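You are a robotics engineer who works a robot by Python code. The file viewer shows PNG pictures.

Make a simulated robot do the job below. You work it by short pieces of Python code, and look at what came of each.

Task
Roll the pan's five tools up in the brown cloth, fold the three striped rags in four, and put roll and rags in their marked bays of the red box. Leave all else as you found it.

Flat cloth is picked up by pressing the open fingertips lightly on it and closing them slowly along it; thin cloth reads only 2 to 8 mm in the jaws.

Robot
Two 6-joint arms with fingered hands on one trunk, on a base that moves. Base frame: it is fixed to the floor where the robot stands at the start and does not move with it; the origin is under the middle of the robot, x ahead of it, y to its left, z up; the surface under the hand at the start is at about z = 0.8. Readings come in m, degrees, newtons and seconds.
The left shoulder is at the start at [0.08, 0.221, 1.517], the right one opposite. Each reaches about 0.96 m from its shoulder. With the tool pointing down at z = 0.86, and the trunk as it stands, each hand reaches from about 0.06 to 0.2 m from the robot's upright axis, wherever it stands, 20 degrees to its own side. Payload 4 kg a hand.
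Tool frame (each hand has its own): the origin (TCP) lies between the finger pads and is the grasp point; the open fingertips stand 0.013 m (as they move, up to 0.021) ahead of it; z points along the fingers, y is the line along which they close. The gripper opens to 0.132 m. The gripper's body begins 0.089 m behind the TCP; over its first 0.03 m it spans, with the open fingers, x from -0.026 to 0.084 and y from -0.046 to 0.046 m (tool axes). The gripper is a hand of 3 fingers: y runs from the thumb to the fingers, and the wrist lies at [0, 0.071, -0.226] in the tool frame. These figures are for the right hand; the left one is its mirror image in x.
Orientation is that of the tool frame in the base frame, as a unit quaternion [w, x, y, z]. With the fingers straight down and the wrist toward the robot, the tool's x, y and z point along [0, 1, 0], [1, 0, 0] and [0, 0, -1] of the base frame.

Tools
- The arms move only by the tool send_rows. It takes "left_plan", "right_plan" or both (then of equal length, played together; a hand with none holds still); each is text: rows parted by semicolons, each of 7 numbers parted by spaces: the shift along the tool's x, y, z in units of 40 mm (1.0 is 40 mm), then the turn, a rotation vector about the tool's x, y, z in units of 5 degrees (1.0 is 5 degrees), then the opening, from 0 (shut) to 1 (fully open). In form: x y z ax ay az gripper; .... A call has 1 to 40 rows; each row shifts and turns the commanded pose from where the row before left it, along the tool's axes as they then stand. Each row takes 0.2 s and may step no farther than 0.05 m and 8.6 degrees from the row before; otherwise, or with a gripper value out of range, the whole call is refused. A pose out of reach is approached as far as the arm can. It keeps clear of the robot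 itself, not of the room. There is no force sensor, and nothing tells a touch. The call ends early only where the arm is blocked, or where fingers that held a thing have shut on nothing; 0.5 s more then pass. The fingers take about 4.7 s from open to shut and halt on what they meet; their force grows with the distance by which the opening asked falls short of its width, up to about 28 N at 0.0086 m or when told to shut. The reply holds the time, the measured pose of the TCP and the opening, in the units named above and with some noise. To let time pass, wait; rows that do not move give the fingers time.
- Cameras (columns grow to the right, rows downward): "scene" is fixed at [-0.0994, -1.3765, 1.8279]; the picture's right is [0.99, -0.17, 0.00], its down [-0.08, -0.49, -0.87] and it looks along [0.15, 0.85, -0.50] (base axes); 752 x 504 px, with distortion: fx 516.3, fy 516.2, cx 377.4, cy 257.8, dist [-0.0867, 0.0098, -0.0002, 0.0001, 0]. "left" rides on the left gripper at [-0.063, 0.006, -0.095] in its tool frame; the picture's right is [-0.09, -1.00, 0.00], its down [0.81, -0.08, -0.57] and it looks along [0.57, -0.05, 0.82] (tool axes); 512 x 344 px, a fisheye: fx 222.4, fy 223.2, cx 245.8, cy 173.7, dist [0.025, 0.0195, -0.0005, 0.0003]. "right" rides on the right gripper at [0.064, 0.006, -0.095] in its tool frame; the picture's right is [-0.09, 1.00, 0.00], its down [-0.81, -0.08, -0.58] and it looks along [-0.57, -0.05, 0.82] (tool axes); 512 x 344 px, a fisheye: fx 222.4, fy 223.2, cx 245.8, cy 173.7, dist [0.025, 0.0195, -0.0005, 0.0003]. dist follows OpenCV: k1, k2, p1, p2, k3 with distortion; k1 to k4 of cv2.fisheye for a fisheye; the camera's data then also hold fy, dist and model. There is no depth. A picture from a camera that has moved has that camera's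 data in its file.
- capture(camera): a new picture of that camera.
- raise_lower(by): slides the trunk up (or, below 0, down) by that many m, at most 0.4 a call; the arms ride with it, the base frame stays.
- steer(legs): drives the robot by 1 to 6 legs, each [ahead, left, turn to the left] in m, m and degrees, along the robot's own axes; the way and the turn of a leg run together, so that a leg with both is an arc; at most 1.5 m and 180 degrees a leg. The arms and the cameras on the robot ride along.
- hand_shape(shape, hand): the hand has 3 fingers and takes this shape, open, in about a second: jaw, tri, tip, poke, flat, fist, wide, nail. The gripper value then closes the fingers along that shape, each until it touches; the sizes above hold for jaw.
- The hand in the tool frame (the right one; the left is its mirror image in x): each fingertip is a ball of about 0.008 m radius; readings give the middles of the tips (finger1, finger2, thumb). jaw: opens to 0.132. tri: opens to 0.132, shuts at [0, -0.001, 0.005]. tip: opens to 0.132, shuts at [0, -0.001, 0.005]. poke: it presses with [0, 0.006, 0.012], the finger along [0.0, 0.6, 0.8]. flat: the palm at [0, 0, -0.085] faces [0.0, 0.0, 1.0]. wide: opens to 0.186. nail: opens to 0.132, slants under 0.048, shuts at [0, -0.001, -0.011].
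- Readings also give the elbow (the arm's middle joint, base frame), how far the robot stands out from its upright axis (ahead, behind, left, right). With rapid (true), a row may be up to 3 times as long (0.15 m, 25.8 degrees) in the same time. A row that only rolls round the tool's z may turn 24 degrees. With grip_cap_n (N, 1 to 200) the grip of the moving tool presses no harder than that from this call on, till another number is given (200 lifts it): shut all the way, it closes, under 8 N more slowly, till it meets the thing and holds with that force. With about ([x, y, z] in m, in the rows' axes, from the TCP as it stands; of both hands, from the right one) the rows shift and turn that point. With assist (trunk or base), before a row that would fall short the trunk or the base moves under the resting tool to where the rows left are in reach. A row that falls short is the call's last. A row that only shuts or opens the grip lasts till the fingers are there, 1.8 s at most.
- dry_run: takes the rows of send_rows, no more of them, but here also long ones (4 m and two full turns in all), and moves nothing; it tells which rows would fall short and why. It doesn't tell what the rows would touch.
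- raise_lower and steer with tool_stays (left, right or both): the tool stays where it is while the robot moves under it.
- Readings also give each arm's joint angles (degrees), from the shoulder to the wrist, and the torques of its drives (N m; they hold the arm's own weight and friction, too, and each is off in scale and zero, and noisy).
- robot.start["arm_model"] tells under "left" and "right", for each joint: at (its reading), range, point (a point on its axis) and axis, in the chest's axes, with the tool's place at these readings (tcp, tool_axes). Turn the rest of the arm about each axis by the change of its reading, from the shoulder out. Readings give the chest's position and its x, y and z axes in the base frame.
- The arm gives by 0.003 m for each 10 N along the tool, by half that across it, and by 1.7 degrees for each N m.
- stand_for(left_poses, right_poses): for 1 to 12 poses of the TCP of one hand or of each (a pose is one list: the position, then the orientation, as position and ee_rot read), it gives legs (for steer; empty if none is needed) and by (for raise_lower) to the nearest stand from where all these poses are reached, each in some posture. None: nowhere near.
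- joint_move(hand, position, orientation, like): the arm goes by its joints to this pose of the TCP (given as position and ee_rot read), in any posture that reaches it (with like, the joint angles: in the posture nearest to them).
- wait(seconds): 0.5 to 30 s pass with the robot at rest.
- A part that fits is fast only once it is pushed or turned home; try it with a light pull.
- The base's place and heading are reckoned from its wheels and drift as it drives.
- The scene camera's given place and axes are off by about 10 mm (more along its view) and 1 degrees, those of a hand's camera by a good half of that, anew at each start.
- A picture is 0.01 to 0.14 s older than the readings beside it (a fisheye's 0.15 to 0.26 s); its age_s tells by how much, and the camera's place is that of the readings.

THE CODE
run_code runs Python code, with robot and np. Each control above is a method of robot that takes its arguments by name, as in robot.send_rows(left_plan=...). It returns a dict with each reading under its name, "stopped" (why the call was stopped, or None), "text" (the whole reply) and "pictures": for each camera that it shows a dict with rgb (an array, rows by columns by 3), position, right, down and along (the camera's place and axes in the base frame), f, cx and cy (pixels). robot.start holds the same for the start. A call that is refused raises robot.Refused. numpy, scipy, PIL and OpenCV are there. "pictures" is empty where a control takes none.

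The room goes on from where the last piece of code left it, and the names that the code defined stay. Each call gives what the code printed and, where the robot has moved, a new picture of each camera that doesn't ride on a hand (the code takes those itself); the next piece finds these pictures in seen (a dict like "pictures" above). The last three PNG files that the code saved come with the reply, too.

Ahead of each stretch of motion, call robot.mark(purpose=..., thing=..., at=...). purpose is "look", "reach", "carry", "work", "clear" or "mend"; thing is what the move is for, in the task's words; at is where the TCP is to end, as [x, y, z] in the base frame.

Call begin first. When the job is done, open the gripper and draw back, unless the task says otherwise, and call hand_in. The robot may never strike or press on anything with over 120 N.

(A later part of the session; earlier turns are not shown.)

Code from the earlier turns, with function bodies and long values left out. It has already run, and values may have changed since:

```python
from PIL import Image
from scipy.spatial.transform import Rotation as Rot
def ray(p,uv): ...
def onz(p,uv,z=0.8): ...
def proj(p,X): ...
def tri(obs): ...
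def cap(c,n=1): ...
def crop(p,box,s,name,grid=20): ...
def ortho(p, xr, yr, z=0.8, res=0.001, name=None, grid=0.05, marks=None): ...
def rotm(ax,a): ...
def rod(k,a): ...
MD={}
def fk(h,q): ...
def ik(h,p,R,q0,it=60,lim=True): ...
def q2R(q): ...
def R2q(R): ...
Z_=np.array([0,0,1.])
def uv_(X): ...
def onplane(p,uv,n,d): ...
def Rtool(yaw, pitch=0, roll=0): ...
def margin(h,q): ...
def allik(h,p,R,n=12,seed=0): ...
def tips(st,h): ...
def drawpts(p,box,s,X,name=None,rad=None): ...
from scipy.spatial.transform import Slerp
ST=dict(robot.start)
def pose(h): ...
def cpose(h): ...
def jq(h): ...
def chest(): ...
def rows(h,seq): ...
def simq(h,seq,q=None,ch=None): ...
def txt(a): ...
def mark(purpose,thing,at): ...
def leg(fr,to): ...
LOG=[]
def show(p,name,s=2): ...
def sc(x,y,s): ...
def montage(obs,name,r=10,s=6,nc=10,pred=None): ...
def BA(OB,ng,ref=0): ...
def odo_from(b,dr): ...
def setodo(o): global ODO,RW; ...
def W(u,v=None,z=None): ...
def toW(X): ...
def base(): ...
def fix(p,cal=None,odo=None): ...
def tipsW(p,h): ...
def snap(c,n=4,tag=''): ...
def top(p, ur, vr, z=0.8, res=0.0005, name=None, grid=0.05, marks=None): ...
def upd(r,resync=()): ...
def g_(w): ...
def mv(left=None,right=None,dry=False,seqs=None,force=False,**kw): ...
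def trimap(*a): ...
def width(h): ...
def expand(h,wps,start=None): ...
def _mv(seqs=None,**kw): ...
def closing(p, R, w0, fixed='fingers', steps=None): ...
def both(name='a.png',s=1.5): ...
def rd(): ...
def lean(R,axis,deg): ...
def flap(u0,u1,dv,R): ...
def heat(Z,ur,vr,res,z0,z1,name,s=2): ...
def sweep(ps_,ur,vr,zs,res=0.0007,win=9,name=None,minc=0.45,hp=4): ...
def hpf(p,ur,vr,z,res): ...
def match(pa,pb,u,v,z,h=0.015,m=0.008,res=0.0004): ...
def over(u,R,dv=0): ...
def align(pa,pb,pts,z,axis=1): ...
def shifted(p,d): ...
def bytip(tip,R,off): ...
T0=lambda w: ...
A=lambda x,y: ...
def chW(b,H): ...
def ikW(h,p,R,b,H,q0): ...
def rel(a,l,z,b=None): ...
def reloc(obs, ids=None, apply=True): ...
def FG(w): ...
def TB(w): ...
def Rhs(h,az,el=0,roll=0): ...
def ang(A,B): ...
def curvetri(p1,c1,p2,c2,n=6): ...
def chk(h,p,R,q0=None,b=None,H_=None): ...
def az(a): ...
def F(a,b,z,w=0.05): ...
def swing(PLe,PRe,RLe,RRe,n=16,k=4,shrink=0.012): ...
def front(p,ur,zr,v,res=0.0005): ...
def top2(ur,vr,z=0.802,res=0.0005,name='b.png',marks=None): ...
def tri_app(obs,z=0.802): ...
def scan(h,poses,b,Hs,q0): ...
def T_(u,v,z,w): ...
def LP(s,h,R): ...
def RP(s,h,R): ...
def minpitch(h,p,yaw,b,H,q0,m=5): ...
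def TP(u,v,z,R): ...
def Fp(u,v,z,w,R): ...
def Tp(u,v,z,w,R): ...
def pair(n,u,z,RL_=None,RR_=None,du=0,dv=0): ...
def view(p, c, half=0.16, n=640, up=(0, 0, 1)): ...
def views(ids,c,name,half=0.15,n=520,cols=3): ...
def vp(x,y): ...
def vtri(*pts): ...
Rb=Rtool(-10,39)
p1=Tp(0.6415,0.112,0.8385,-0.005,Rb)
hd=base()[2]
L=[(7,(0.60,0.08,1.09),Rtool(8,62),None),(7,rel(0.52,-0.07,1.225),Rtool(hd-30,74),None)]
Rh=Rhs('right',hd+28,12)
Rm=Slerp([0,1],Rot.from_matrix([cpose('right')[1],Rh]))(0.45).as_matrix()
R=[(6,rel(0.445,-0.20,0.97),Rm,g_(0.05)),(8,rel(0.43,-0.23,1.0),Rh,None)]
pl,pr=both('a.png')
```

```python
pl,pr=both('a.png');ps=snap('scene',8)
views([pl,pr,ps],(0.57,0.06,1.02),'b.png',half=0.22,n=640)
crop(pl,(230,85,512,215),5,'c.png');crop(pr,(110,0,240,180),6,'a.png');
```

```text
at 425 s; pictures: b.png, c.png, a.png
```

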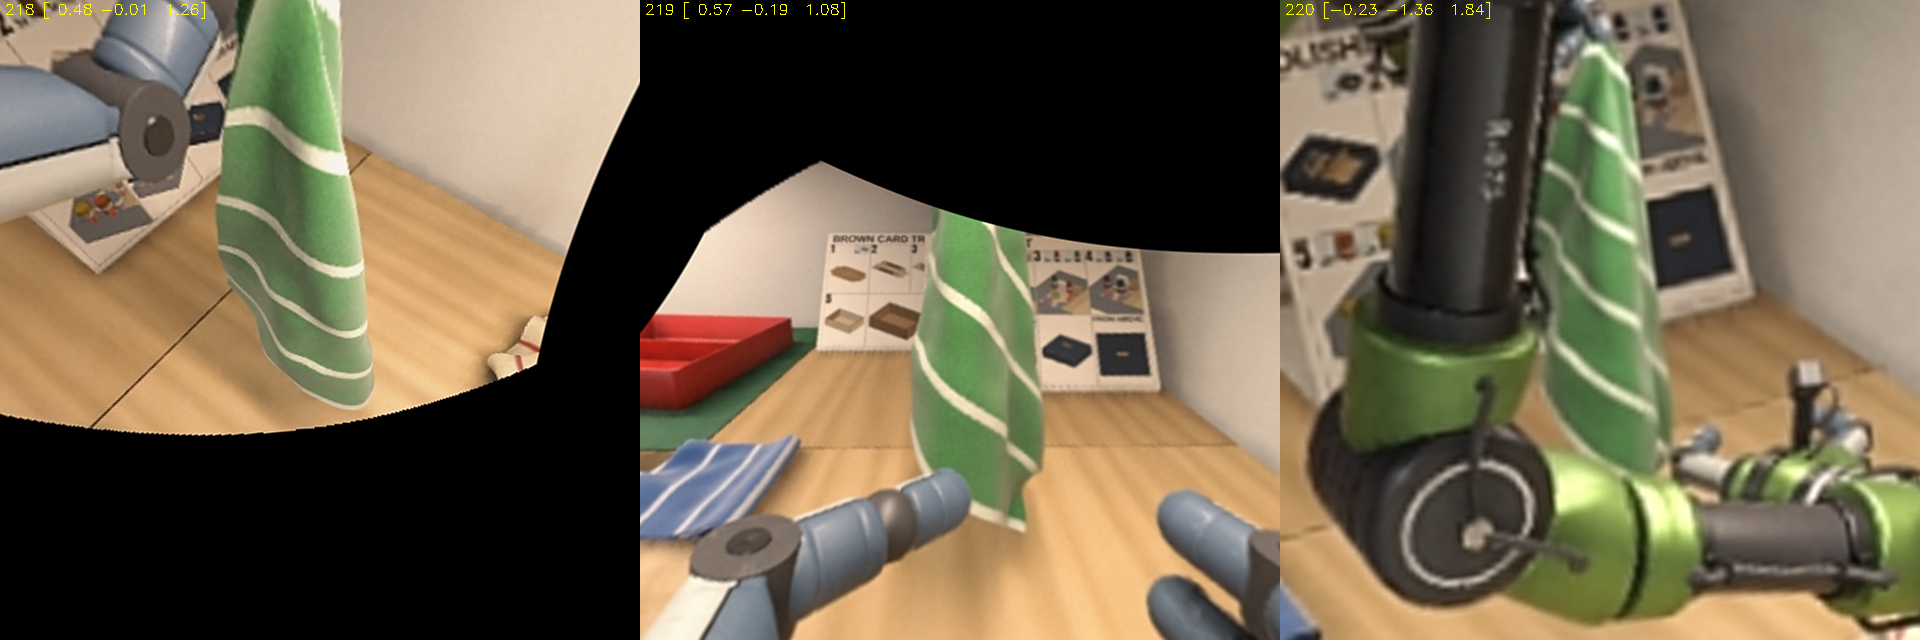

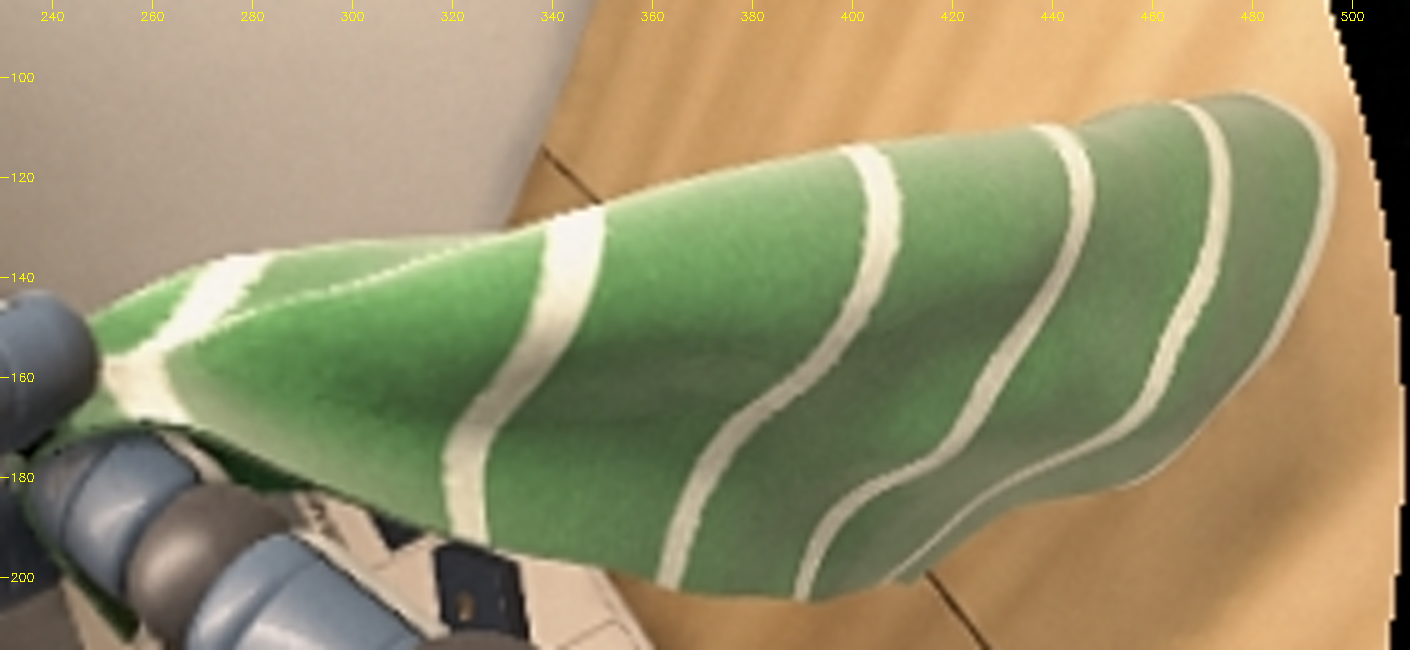

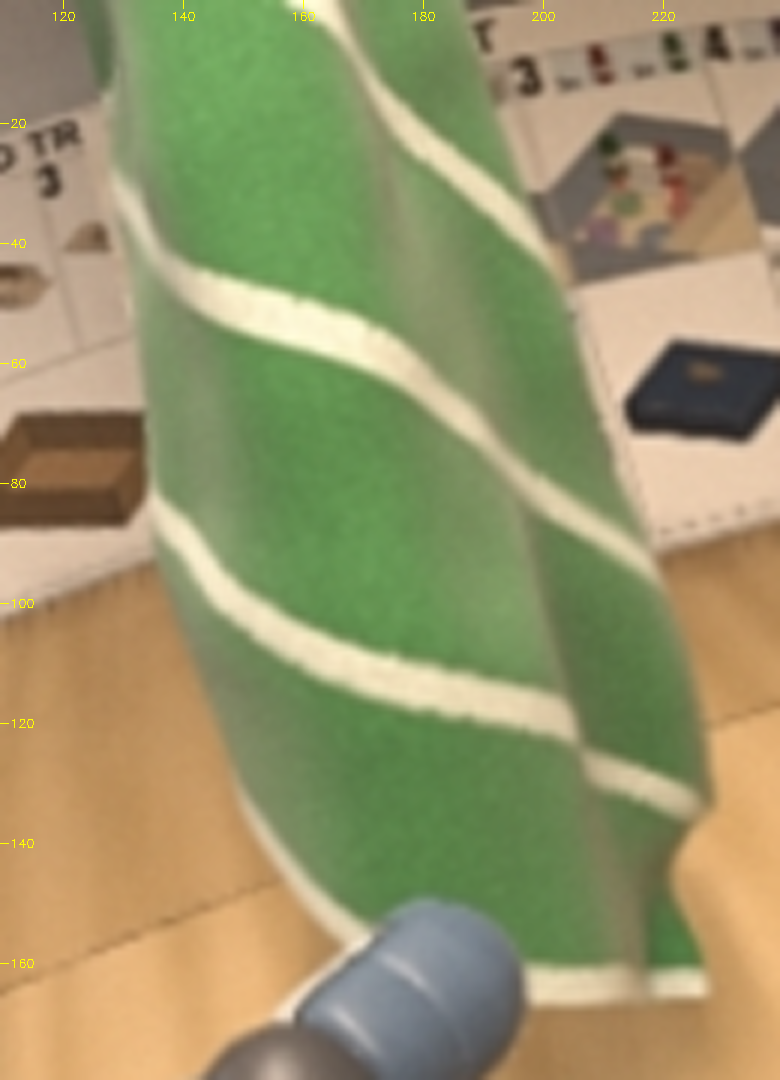

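```python
for PL,yw,pit in[(rel(0.55,-0.08,1.215),20,76),(rel(0.55,-0.08,1.215),30,80),(rel(0.55,-0.04,1.215),35,80),(rel(0.55,-0.04,1.215),50,80)]:
    L=[(10,PL,Rtool(hd+yw,pit),None)]
    Rh=Rhs('right',hd+5,12)
    R=[(10,rel(0.40,-0.10,0.99),Rh,None)]
    print(PL,yw);mv(left=L,right=R,dry=True)
```

```text
[0.593 0.089 1.215] 20
DRY: ["right hand would fall short: row 4, 5, 6, 7, 8, 9, 10 (row 4: the arm would meet the robot's body; short by 0.01 m and 1.0 degrees; another posture of the arm reaches the last pose; with assist the robot looks for a place from which the rows are in reach)"]
left n 10 step 0.004 rot 5.0 ikerr 0.0000@1 margin [ 54.  67.  19. 129.  10. 114.] dq 6 qend [ -53.   17.  103.  -35. -105.   58.]
right n 10 step 0.017 rot 2.3 ikerr 0.0001@7 margin [ 66.  31.  47.  49.  11. 146.] dq 11 qend [-17. -35. 100. 115. -31. -26.]
[0.593 0.089 1.215] 30
DRY: ["right hand would fall short: row 4, 5, 6, 7, 8, 9, 10 (row 4: the arm would meet the robot's body; short by 0.01 m and 1.0 degrees; another posture of the arm reaches the last pose; with assist the robot looks for a place from which the rows are in reach)"]
left n 10 step 0.004 rot 6.0 ikerr 0.0000@1 margin [ 53.  67.  19. 122.   9. 103.] dq 7 qend [ -54.   21.   95.  -42. -106.   69.]
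right n 10 step 0.017 rot 2.3 ikerr 0.0001@7 margin [ 66.  31.  47.  49.  11. 146.] dq 11 qend [-17. -35. 100. 115. -31. -26.]
[0.567 0.12  1.215] 35
DRY: ["right hand would fall short: row 4, 5, 6, 7, 8, 9, 10 (row 4: the arm would meet the robot's body; short by 0.01 m and 1.0 degrees; another posture of the arm reaches the last pose; with assist the robot looks for a place from which the rows are in reach)"]
left n 10 step 0.006 rot 6.5 ikerr 0.0000@0 margin [ 55.  67.  19. 122.   7. 102.] dq 8 qend [ -52.   19.   98.  -42. -108.   70.]
right n 10 step 0.017 rot 2.3 ikerr 0.0001@7 margin [ 66.  31.  47.  49.  11. 146.] dq 11 qend [-17. -35. 100. 115. -31. -26.]
[0.567 0.12  1.215] 50
DRY: ["right hand would fall short: row 4, 5, 6, 7, 8, 9, 10 (row 4: the arm would meet the robot's body; short by 0.01 m and 1.0 degrees; another posture of the arm reaches the last pose; with assist the robot looks for a place from which the rows are in reach)"]
left n 10 step 0.006 rot 8.0 ikerr 0.0000@0 margin [ 55.  67.  19. 120.   1.  89.] dq 9 qend [ -51.   27.   85.  -44. -114.   83.]
right n 10 step 0.017 rot 2.3 ikerr 0.0001@7 margin [ 66.  31.  47.  49.  11. 146.] dq 11 qend [-17. -35. 100. 115. -31. -26.]
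at 425 s; pictures: scene
```

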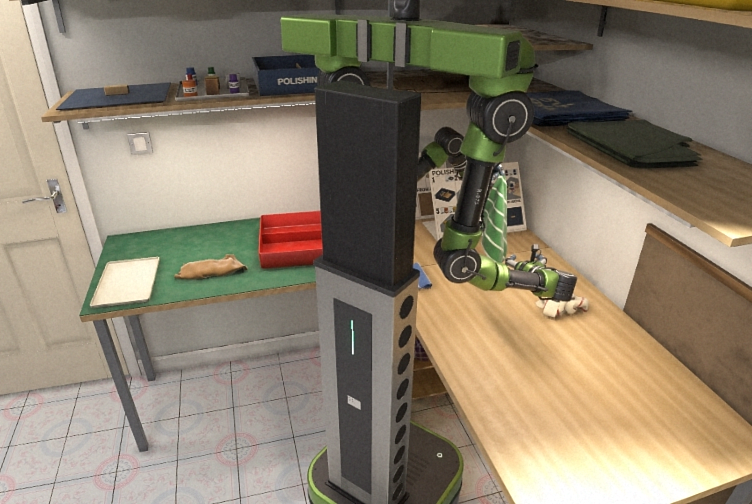

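```python
b3=(0.028,-0.46,70)
print(leg(base(),b3))
mark('carry','green rag',rel(0.52,-0.07,1.225,b3))
r=robot.steer(legs=[leg(base(),b3)]);upd(r,('left','right'));print(r['stopped'],base(),pose('left')[0],pose('right')[0])
hd=base()[2]
for PL,yw,pit in[(rel(0.585,-0.16,1.225),30,80),(rel(0.585,-0.16,1.225),40,84)]:
    print(PL);mv(left=[(10,PL,Rtool(hd+yw,pit),None)],dry=True)
pl,pr=both('a.png')
```

```text
[-0.26805947587860907, -0.0799870413762844, 30.6335443493302]
None (0.03184088241897127, -0.45501770942959247, 68.36645565066979) [0.285 0.004 1.225] [ 0.401 -0.14   1.   ]
[0.396 0.03  1.225]
left n 10 step 0.014 rot 6.0 ikerr 0.0000@9 margin [ 51.  67.  20. 123.  13.  97.] dq 8 qend [ -56.   35.   74.  -41. -102.   75.]
[0.396 0.03  1.225]
left n 10 step 0.014 rot 7.1 ikerr 0.0001@9 margin [ 50.  67.  20. 119.  12.  85.] dq 11 qend [ -57.   42.   60.  -45. -103.   87.]
at 429 s; pictures: scene, a.png
```

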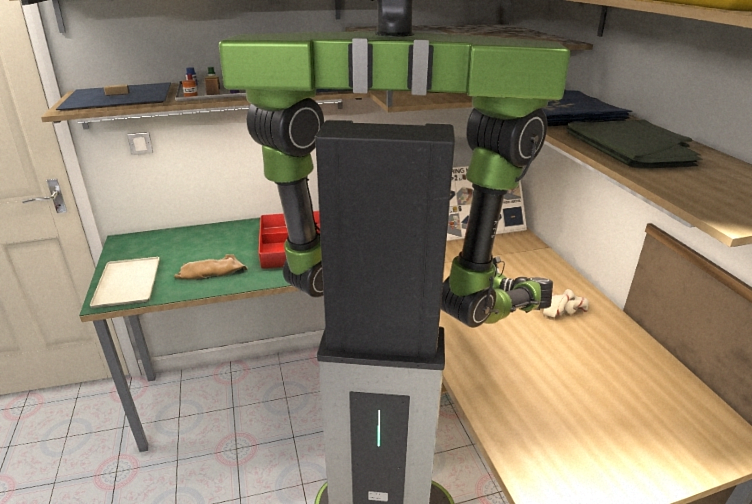

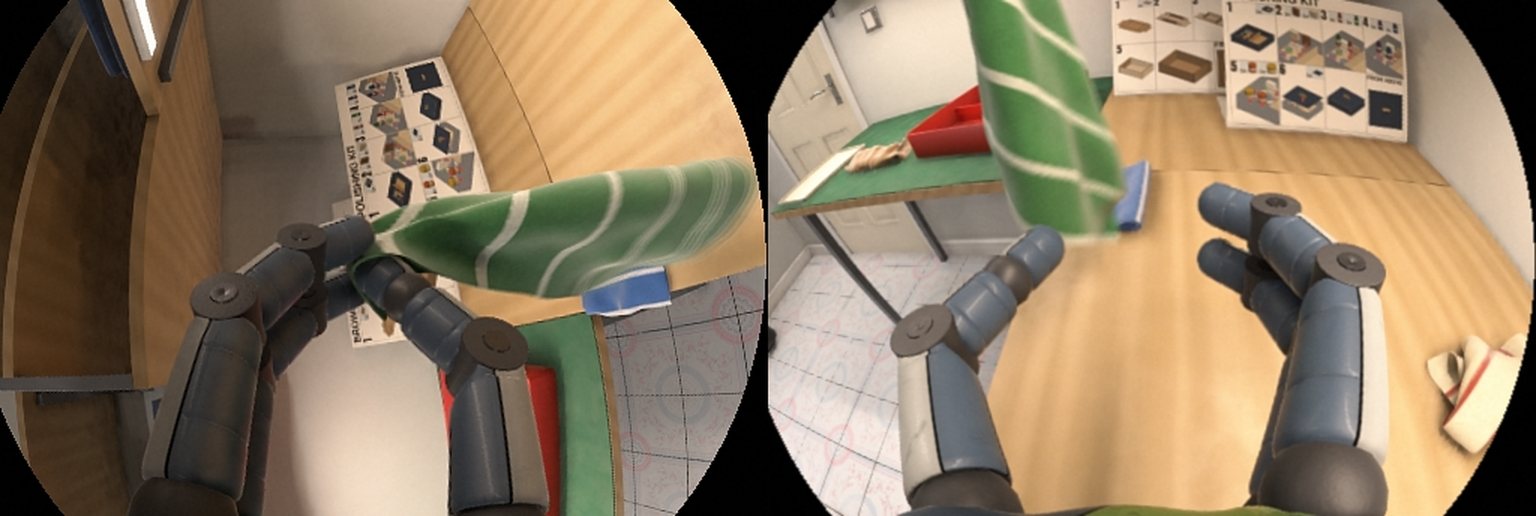

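```python
mark('reach','green rag',rel(0.585,-0.16,1.225))
mv(left=[(11,rel(0.585,-0.16,1.225),Rtool(hd+40,82),None)])
upd(robot.wait(seconds=1.0))
pl,pr=both('a.png')
crop(pl,(230,85,512,235),5,'c.png');crop(pr,(170,0,330,200),5,'b.png');
```

```text
left t 431.5 at [0.396 0.028 1.226] err mm [-0.3 -1.5  0.9] deg 0.2 w 0.0 q [ -57.   42.   62.  -43. -104.   86.]
at 433 s; pictures: scene, a.png, c.png, b.png
```

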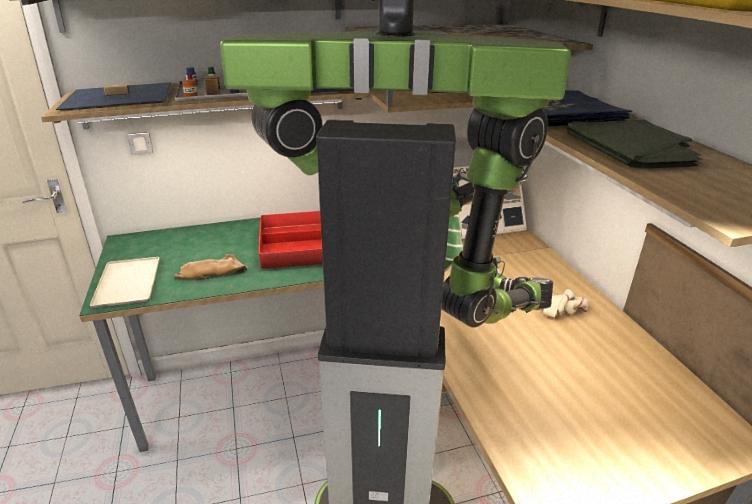

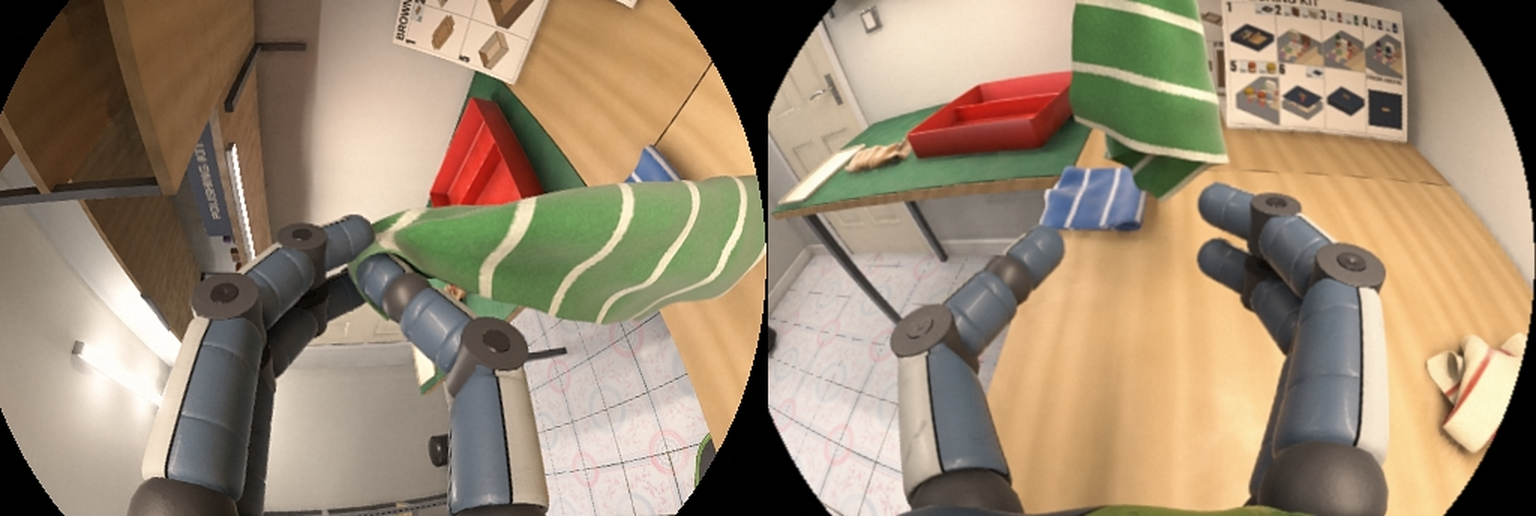

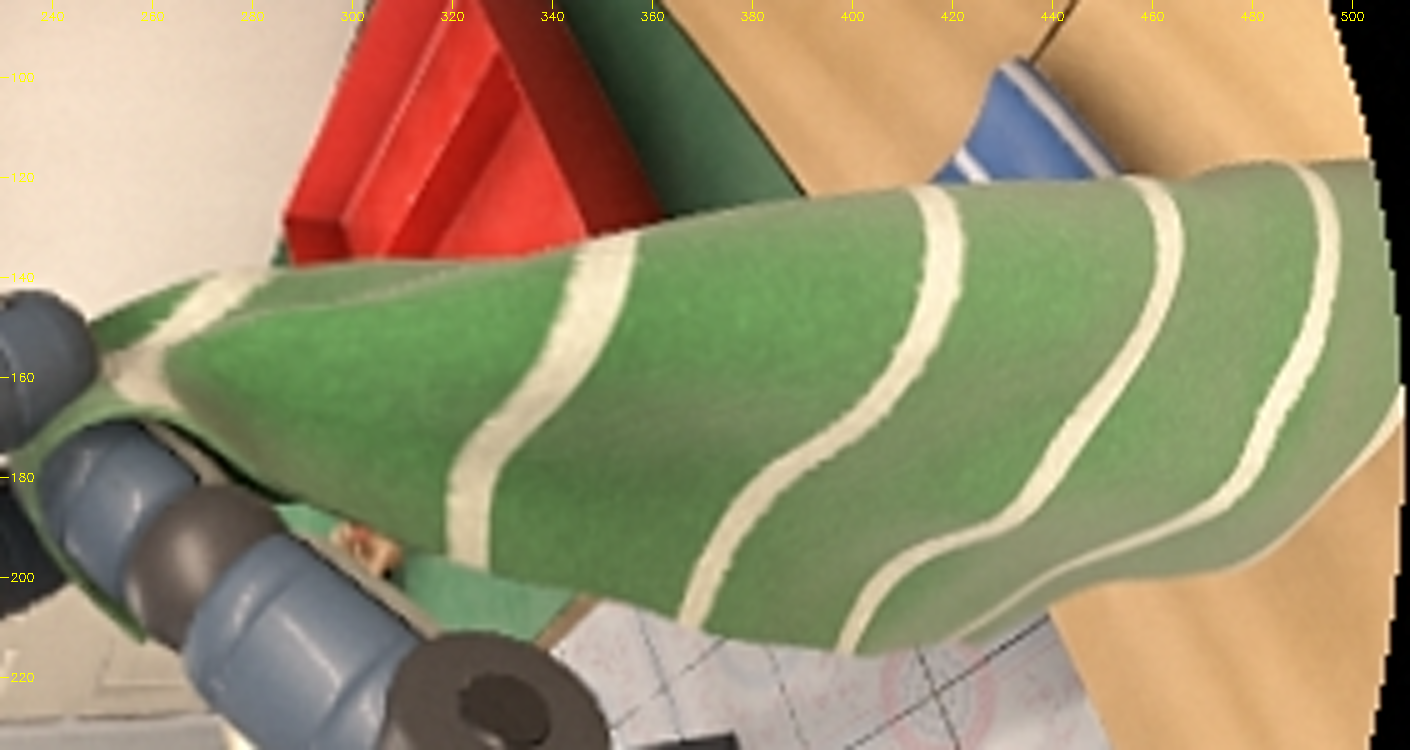

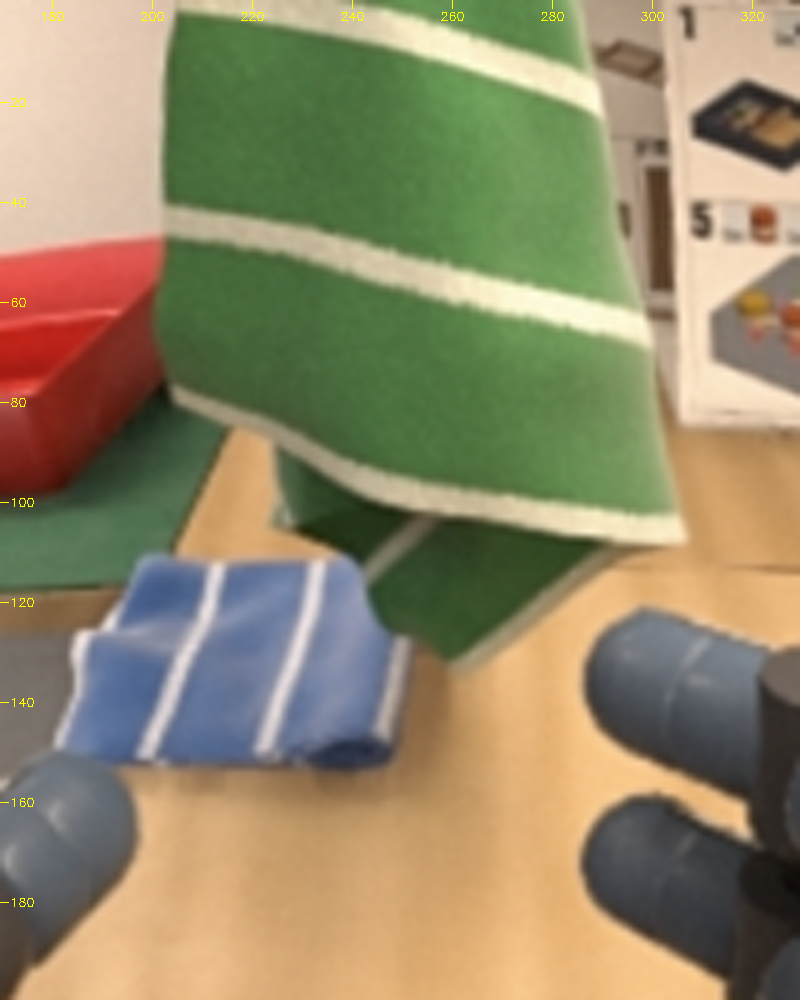

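```python
pl,pr=both('a.png')
print(pl['position'],pr['position'])
print('S1 end',tri([(pl,(420,212.5)),(pr,(202,43))]));print('S2 end',tri([(pl,(399,215)),(pr,(205,-1))]))
print('S1');curvetri(pr,[(202,43),(220,46),(240,52),(270,59),(299,66)],pl,[(420,212.5),(430,206),(443,198),(460,192),(475,184),(485,167),(494,148),(495,130)],6)
print('S0');curvetri(pr,[(204,78.5),(222,85),(240,95),(270,101),(305,105)],pl,[(424,213),(442,205),(455,200.5),(470,200),(482,196),(497,181),(510,165)],6)
print([onz(pr,[(204,78.5)],z)[0].round(3) for z in(0.95,0.96,0.97,0.98)])
crop(pl,(380,170,500,230),10,'c.png');
```

```text
[ 0.497 -0.039  1.241] [ 0.42  -0.225  1.082]
S1 end (array([0.345, 0.017, 1.029]), [array([-0.8,  0.5]), array([0.9, 0.4])])
S2 end (array([0.357, 0.014, 1.076]), [array([-0.3,  0.2]), array([0.3, 0.1])])
S1
[202.  43.] [0.345 0.017 1.029] err 2.6 0
[221.6  46.5] [0.365 0.018 1.023] err 0.4 18
[240.8  52.2] [0.386 0.015 1.015] err 0.6 38
[260.2  56.7] [0.406 0.012 1.01 ] err 0.6 59
[279.6  61.3] [0.427 0.022 1.001] err 0.3 85
[299.  66.] [0.45  0.043 0.988] err 1.9 119
S0
[204.   78.5] [0.337 0.023 0.984] err 0.6 12
[223.7  86. ] [0.361 0.018 0.974] err 0.0 37
[242.4  95.5] [0.383 0.008 0.966] err 0.0 63
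[263.1  99.6] [0.407 0.009 0.959] err 0.0 89
[284.  102.6] [0.432 0.016 0.951] err 0.0 118
[305. 105.] [0.445 0.011 0.955] err 27.6 119
[array([0.308, 0.11 , 0.95 ]), array([0.316, 0.084, 0.96 ]), array([0.325, 0.059, 0.97 ]), array([0.333, 0.034, 0.98 ])]
at 434 s; pictures: a.png, c.png
```

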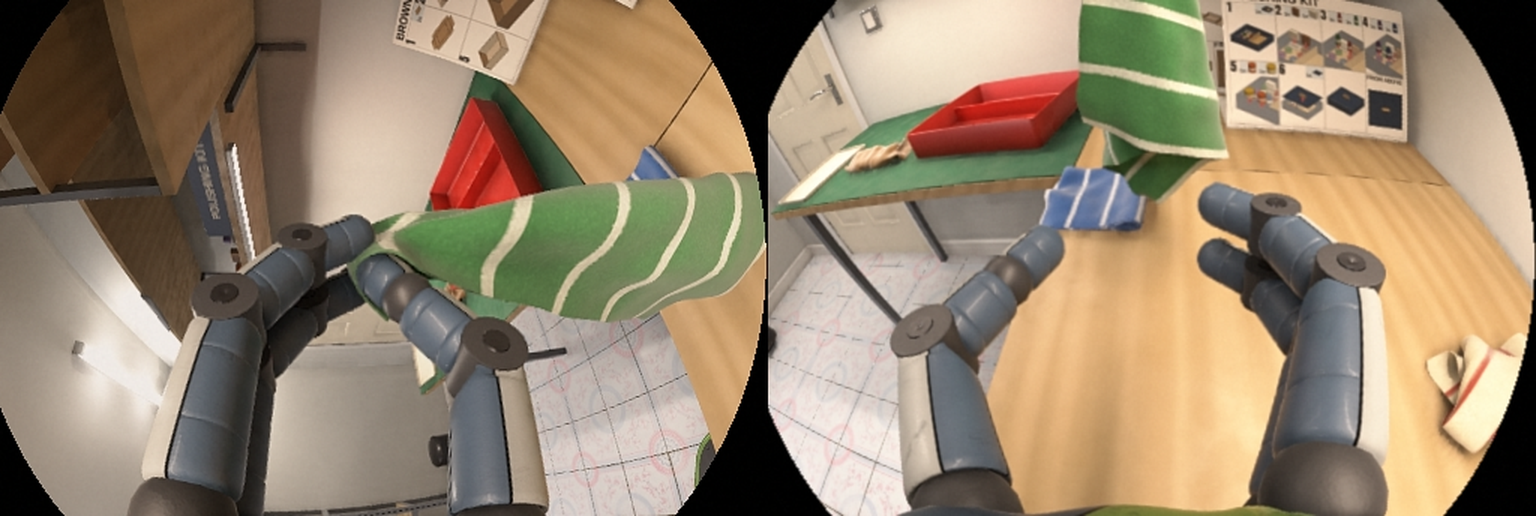

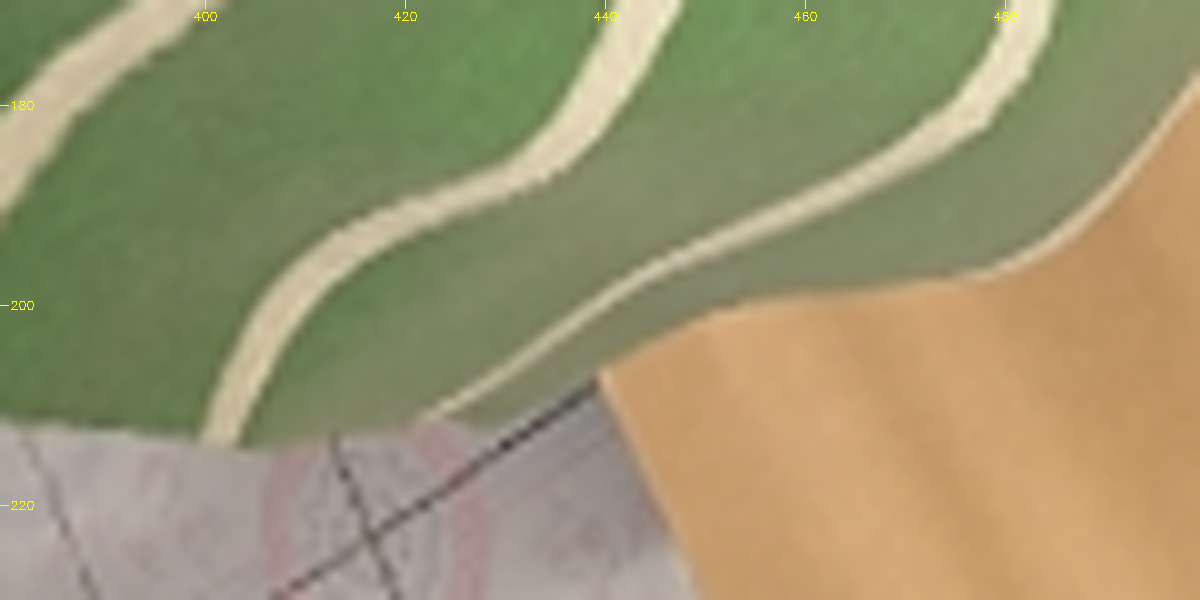

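```python
for azr in(30,42,52):
  for el in (0,12):
    RR=Rhs('right',azr,el)
    pre=bytip((0.305,0.035,1.005),RR,TB(0.04));fin=bytip((0.36,0.03,1.0),RR,TB(0.04))
    Rm=Slerp([0,1],Rot.from_matrix([cpose('right')[1],RR]))(0.4).as_matrix()
    R=[(6,(0.335,-0.06,1.0),Rm,g_(0.04)),(7,pre,RR,None),(4,fin,RR,None)]
    print(azr,el,pre.round(3));mv(right=R,dry=True)
```

```text
30 0 [0.316 0.008 1.005]
DRY: ["right hand would fall short: row 4, 5, 6, 7, 8, 9, 10, 11, 12, 13 (row 4: the arm would meet the robot's body; short by 0.019 m and 4.0 degrees; another posture of the arm reaches the last pose; with assist the robot looks for a place from which the rows are in reach)"]
right n 17 step 0.021 rot 5.8 ikerr 0.4978@12 margin [44. 40. 50.  0. 15. 46.] dq 45 qend [ -47.  -10.   55.  164.  -60. -125.]
30 12 [0.316 0.008 1.006]
DRY: ["right hand would fall short: row 4, 5, 6, 7, 8, 9, 10, 11, 12, 13 (row 4: the arm would meet the robot's body; short by 0.021 m and 4.0 degrees; another posture of the arm reaches the last pose; with assist the robot looks for a place from which the rows are in reach)"]
right n 17 step 0.021 rot 5.7 ikerr 0.5996@12 margin [29. 39. 49.  0. 15. 46.] dq 83 qend [ -55.  -18.   64.  164.  -57. -125.]
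42 0 [0.321 0.011 1.005]
DRY: ["right hand would fall short: row 4, 5, 6, 7, 8, 9, 10, 11, 12, 13 (row 4: the arm would meet the robot's body; short by 0.008 m and 1.0 degrees; another posture of the arm reaches the last pose; with assist the robot looks for a place from which the rows are in reach)"]
right n 17 step 0.021 rot 4.8 ikerr 0.3430@12 margin [62. 41. 52.  0. 14. 49.] dq 30 qend [ -29.  -11.   71.  164.  -33. -114.]
42 12 [0.321 0.011 1.006]
DRY: ["right hand would fall short: row 4, 5, 6, 7, 8, 9, 10, 11, 12, 13 (row 4: the arm would meet the robot's body; short by 0.012 m and 2.0 degrees; another posture of the arm reaches the last pose; with assist the robot looks for a place from which the rows are in reach)"]
right n 17 step 0.021 rot 4.7 ikerr 0.4251@12 margin [55. 41. 49.  0. 14. 46.] dq 76 qend [ -34.  -15.   77.  164.  -26. -124.]
52 0 [0.325 0.014 1.005]
DRY: ["right hand would fall short: row 5 (row 5: the arm would meet the robot's body; short by 0.014 m and 2.0 degrees; another posture of the arm reaches the last pose; with assist the robot looks for a place from which the rows are in reach)"]
right n 17 step 0.021 rot 3.9 ikerr 0.1416@12 margin [67. 42. 53.  0. 13. 71.] dq 21 qend [-15. -13.  80. 158. -25. -70.]
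52 12 [0.325 0.014 1.006]
DRY: ["right hand would fall short: row 5, 6, 7, 8, 9, 10 (row 5: the arm would meet the robot's body; short by 0.019 m and 3.0 degrees; another posture of the arm reaches the last pose; with assist the robot looks for a place from which the rows are in reach)"]
right n 17 step 0.021 rot 3.8 ikerr 0.2567@12 margin [67. 42. 50.  0. 13. 55.] dq 78 qend [-14. -16.  91. 118. -11. -23.]
at 434 s; pictures: scene
```

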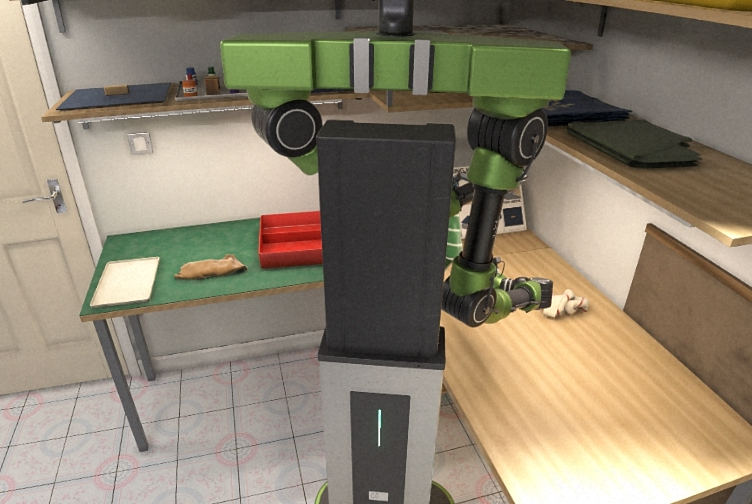

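```python
for yw,pit,ro in[(30,82,70),(35,82,60),(25,82,85),(40,82,70)]:
    RL_=Rtool(hd+yw,pit)@rod(Z_,np.radians(ro))
    print(yw,pit,ro);mv(left=[(10,rel(0.585,-0.16,1.225),RL_,None)],dry=True)
```

```text
30 82 70
DRY: ['left hand would fall short: row 5, 6, 7, 8, 9, 10 (row 5: joint 5 at its end (1 is at the shoulder); short by 0.001 m and 5.0 degrees; no clear posture reaches the last pose from here; it does with the base -0.141 m ahead and -0.141 to the left and the trunk moved by -0.15; it does with the tool turned by [5.0, -1.0, -14.0] degr']
left n 10 step 0.000 rot 7.2 ikerr 0.0586@9 margin [49. 75. 38. 98.  0. 91.] dq 7 qend [ -58.   49.   40.  -66. -115.   25.]
35 82 60
DRY: ['left hand would fall short: row 6, 7, 8, 9, 10 (row 6: joint 5 at its end (1 is at the shoulder); short by 0.001 m and 5.0 degrees; no clear posture reaches the last pose from here; it does with the base -0.212 m ahead and -0.212 to the left and the trunk moved by -0.3; it does with the tool turned by [15.0, 1.0, -26.0] degrees ']
left n 10 step 0.000 rot 6.1 ikerr 0.0528@9 margin [ 50.  71.  31. 108.   0.  90.] dq 5 qend [ -57.   53.   33.  -56. -115.   42.]
25 82 85
DRY: ['left hand would fall short: row 5, 6, 7, 8, 9, 10 (row 5: joint 5 at its end (1 is at the shoulder); short by 0.002 m and 10.0 degrees; no clear posture reaches the last pose from here; it does with the base -0.071 m ahead and -0.071 to the left and the trunk moved by -0.3; it does with the tool turned by [2.0, -2.0, -15.0] degr']
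left n 10 step 0.000 rot 8.8 ikerr 0.0510@8 margin [49. 78. 42. 86.  0. 92.] dq 10 qend [ -58.   45.   45.  -78. -115.    5.]
40 82 70
DRY: ['left hand would fall short: row 5, 6, 7, 8, 9, 10 (row 5: joint 5 at its end (1 is at the shoulder); short by 0.002 m and 7.0 degrees; no clear posture reaches the last pose from here; it does with the base 0.0 m ahead and -0.45 to the left; it does with the tool turned by [11.0, 0.0, -28.0] degrees about the base axes; with ass']
left n 10 step 0.000 rot 7.0 ikerr 0.0698@9 margin [ 50.  55.   0. 112.   0.  90.] dq 16 qend [ -57.   68.    2.  -52. -115.   50.]
at 434 s; pictures: scene
```

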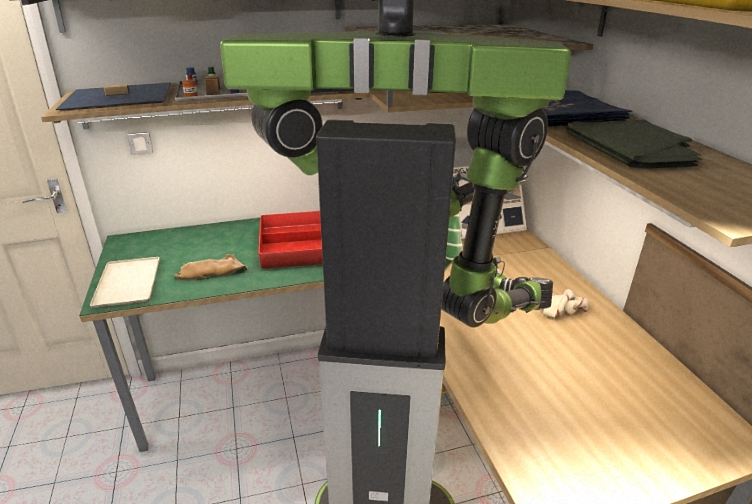

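```python
Hc=ST['chest position'][2]
print(MD['right']['rng'].tolist(),jq('right'))
for azr in(25,35,45,55):
  for el in (15,25,35,45):
    RR=Rhs('right',azr,el);s=''
    for P in[(0.305,0.035,1.005),(0.36,0.03,1.0)]:
        p=bytip(P,RR,TB(0.04))
        q,e=ikW('right',p,RR,base(),Hc,[-30,-10,80,-60,-40,100]);s+=' | %s %s m%.0f'%('ok' if e<1e-3 else 'NO',q.round(),margin('right',q).min())
    print(azr,el,s)
```

```text
[[-107.0, 107.0], [-66.0, 124.0], [2.0, 147.0], [-164.0, 164.0], [-115.0, 115.0], [-172.0, 172.0]] [  43.2  -16.    91.1   74.9 -108.4  -11.8]
25 15  | NO [-44.  -4.  83. -85. -45. 172.] m0 | NO [-35.  -7.  85. -86. -37. 172.] m0
25 25  | NO [-41.  -6.  92. -67. -43. 172.] m0 | NO [-32.  -9.  94. -64. -34. 172.] m0
25 35  | ok [-38.  -7.  98. -49. -44. 171.] m1 | ok [-28.  -9.  99. -41. -36. 162.] m10
25 45  | ok [-33.  -6. 102. -31. -47. 161.] m11 | ok [-24.  -8. 103. -22. -42. 149.] m23
35 15  | NO [-40. -10.  89. -86. -31. 172.] m0 | NO [-30. -12.  90. -89. -22. 172.] m0
35 25  | ok [-36. -11.  96. -59. -30. 172.] m0 | ok [-26. -13.  97. -50. -21. 160.] m12
35 35  | ok [-33. -11. 102. -35. -34. 154.] m18 | ok [-23. -12. 102. -20. -28. 137.] m35
35 45  | ok [-29.  -9. 105. -16. -41. 141.] m31 | ok [-19. -10. 106.  -3. -38. 126.] m41
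45 15  | NO [-33. -14.  93. -88. -15. 172.] m0 | NO [-21. -16.  93. -87.  -3. 172.] m0
45 25  | ok [-30. -15.  99. -36. -17. 145.] m27 | ok [-19. -16.  99.   3. -13. 103.] m48
45 35  | ok [-27. -14. 104.  -9. -27. 124.] m43 | ok [-16. -14. 104.  13. -27. 100.] m43
45 45  | ok [-23. -11. 107.   4. -39. 117.] m40 | ok [-13. -11. 107.  18. -40. 101.] m40
55 15  | NO [-24. -17.  94. -77.   4. 172.] m0 | ok [-11. -17.  94.  94. -16.   3.] m49
55 25  | ok [-22. -17. 101.  28. -15.  77.] m46 | ok [-10. -16. 100.  55. -23.  48.] m47
55 35  | ok [-20. -15. 105.  24. -29.  88.] m42 | ok [ -9. -14. 104.  40. -35.  69.] m43
55 45  | ok [-17. -12. 108.  24. -43.  94.] m39 | ok [ -7. -11. 106.  34. -48.  81.] m41
at 434 s; pictures: none, as the robot has not moved
```

```python
import inspect
print(pose('left'), pose('right'), base())
```

```text
(array([0.396, 0.029, 1.226]), array([[-0.949, -0.04 , -0.313],
       [-0.315,  0.131,  0.94 ],
       [ 0.003,  0.991, -0.137]])) (array([ 0.401, -0.141,  1.001]), array([[-0.024,  0.994, -0.111],
       [ 0.201,  0.113,  0.973],
       [ 0.979,  0.001, -0.202]])) (0.03194060956180319, -0.45502509163675436, 68.36645565066979)
at 434 s; pictures: none, as the robot has not moved
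```

```python
pl,pr=both('a.png')
ps=snap('scene')
Image.fromarray(ps['rgb']).resize((1504,1008),Image.LANCZOS).save('b.png')
print(len(LOG), jq('left'), jq('right'), chest())
```

```text
230 [ -56.9   41.5   61.5  -43.4 -104.3   86.3] [  43.2  -16.    91.1   74.9 -108.4  -11.8] (array([ 0.065, -0.472,  1.543]), array([[ 0.3  , -0.954,  0.002],
       [ 0.954,  0.3  ,  0.001],
       [-0.002,  0.001,  1.   ]]))
at 434 s; pictures: a.png, b.png
```

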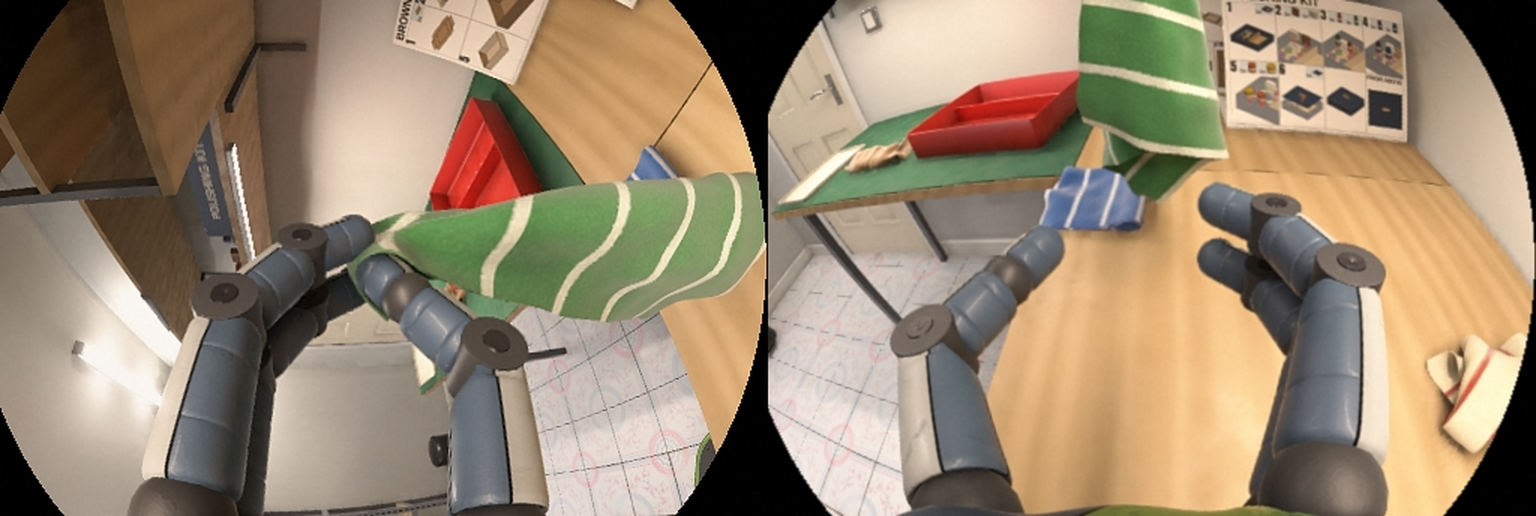

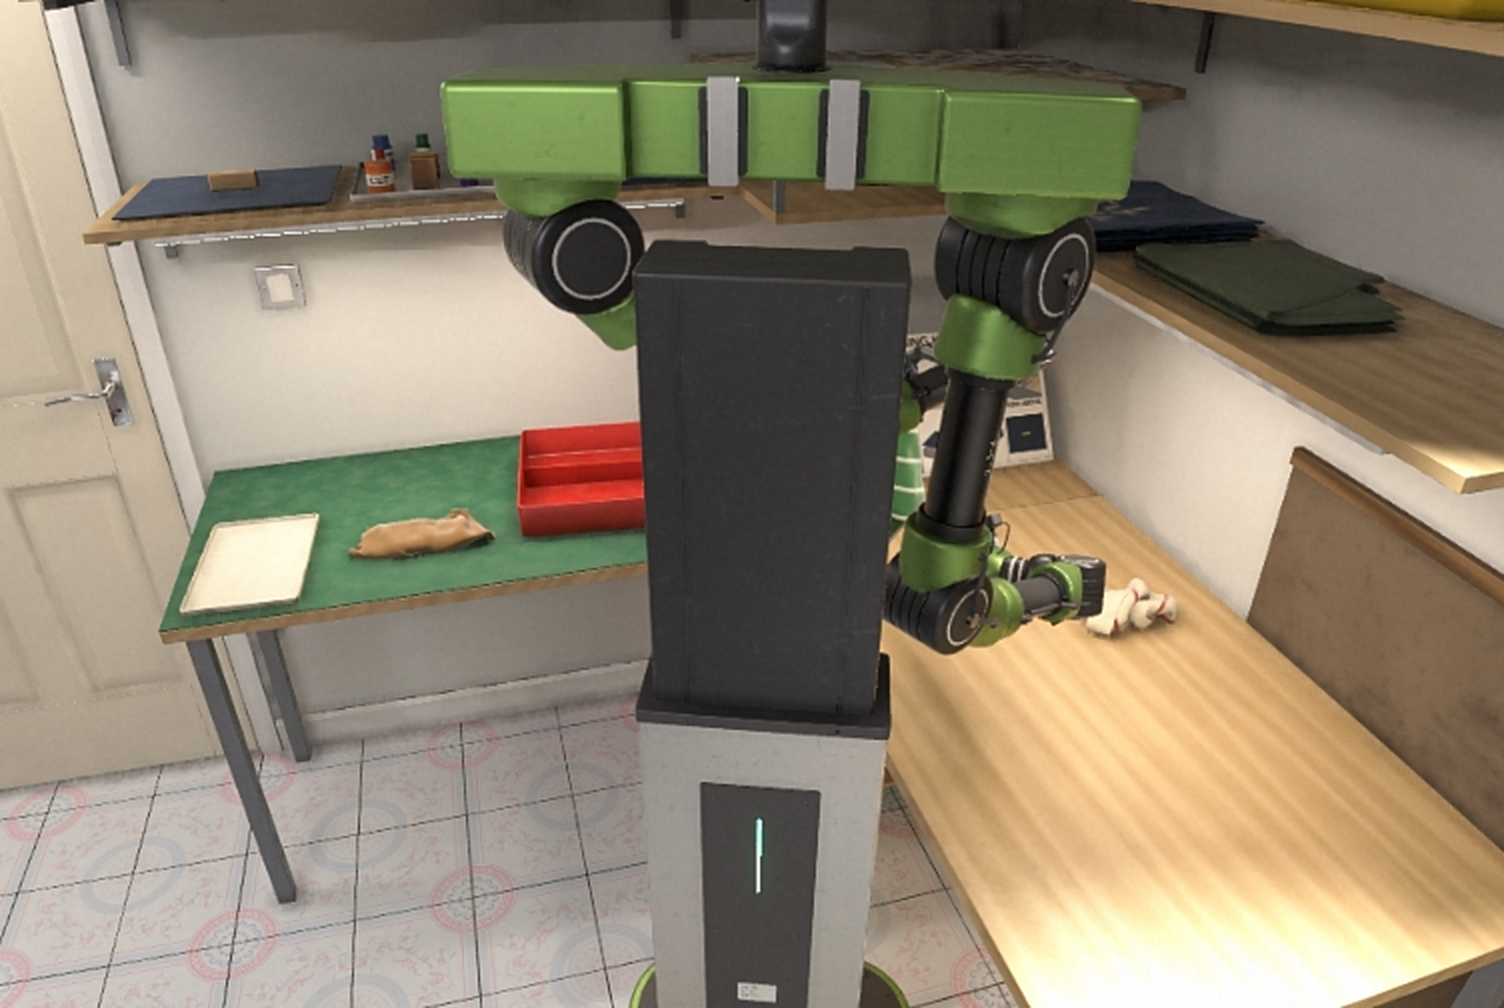

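```python
print(MD['right'])
views([pr,pl,227,226,225,224],(0.37,0.03,1.03),'c.png',half=0.17)
for i in range(218,230): print(i, LOG[i].get('cam'), np.round(fix(LOG[i])['position'],3) if 'position' in fix(LOG[i]) else list(LOG[i].keys()))
```

```text
{'at': array([ -28.05,   45.39,   34.95,   19.47, -115.46,   30.95]), 'rng': array([[-107.,  107.],
       [ -66.,  124.],
       [   2.,  147.],
       [-164.,  164.],
       [-115.,  115.],
       [-172.,  172.]]), 'pt': array([[ 0.077, -0.222,  0.104],
       [ 0.077, -0.222,  0.   ],
       [ 0.337, -0.084, -0.236],
       [ 0.426, -0.036, -0.291],
       [ 0.629,  0.072, -0.33 ],
       [ 0.584,  0.072, -0.384]]), 'ax': array([[ 0.002,  0.001, -1.   ],
       [ 0.47 , -0.883,  0.   ],
       [ 0.47 , -0.883,  0.   ],
       [ 0.87 ,  0.464, -0.166],
       [ 0.395, -0.858, -0.329],
       [-0.64 , -0.   , -0.768]]), 'tcp': array([ 0.559,  0.072, -0.556]), 'R': array([[ 0.001,  1.   ,  0.003],
       [ 1.   , -0.001, -0.001],
       [-0.001,  0.003, -1.   ]])}
218 left [ 0.483 -0.01   1.255]
219 right [ 0.57  -0.186  1.082]
220 scene [-0.234 -1.356  1.839]
221 left [ 0.259 -0.113  1.255]
222 right [ 0.42  -0.225  1.082]
223 left [ 0.497 -0.039  1.241]
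224 right [ 0.42  -0.225  1.082]
225 left [ 0.497 -0.039  1.241]
226 right [ 0.42  -0.225  1.082]
227 left [ 0.497 -0.039  1.241]
228 right [ 0.42  -0.225  1.082]
229 scene [-0.234 -1.356  1.839]
at 434 s; pictures: c.png
```

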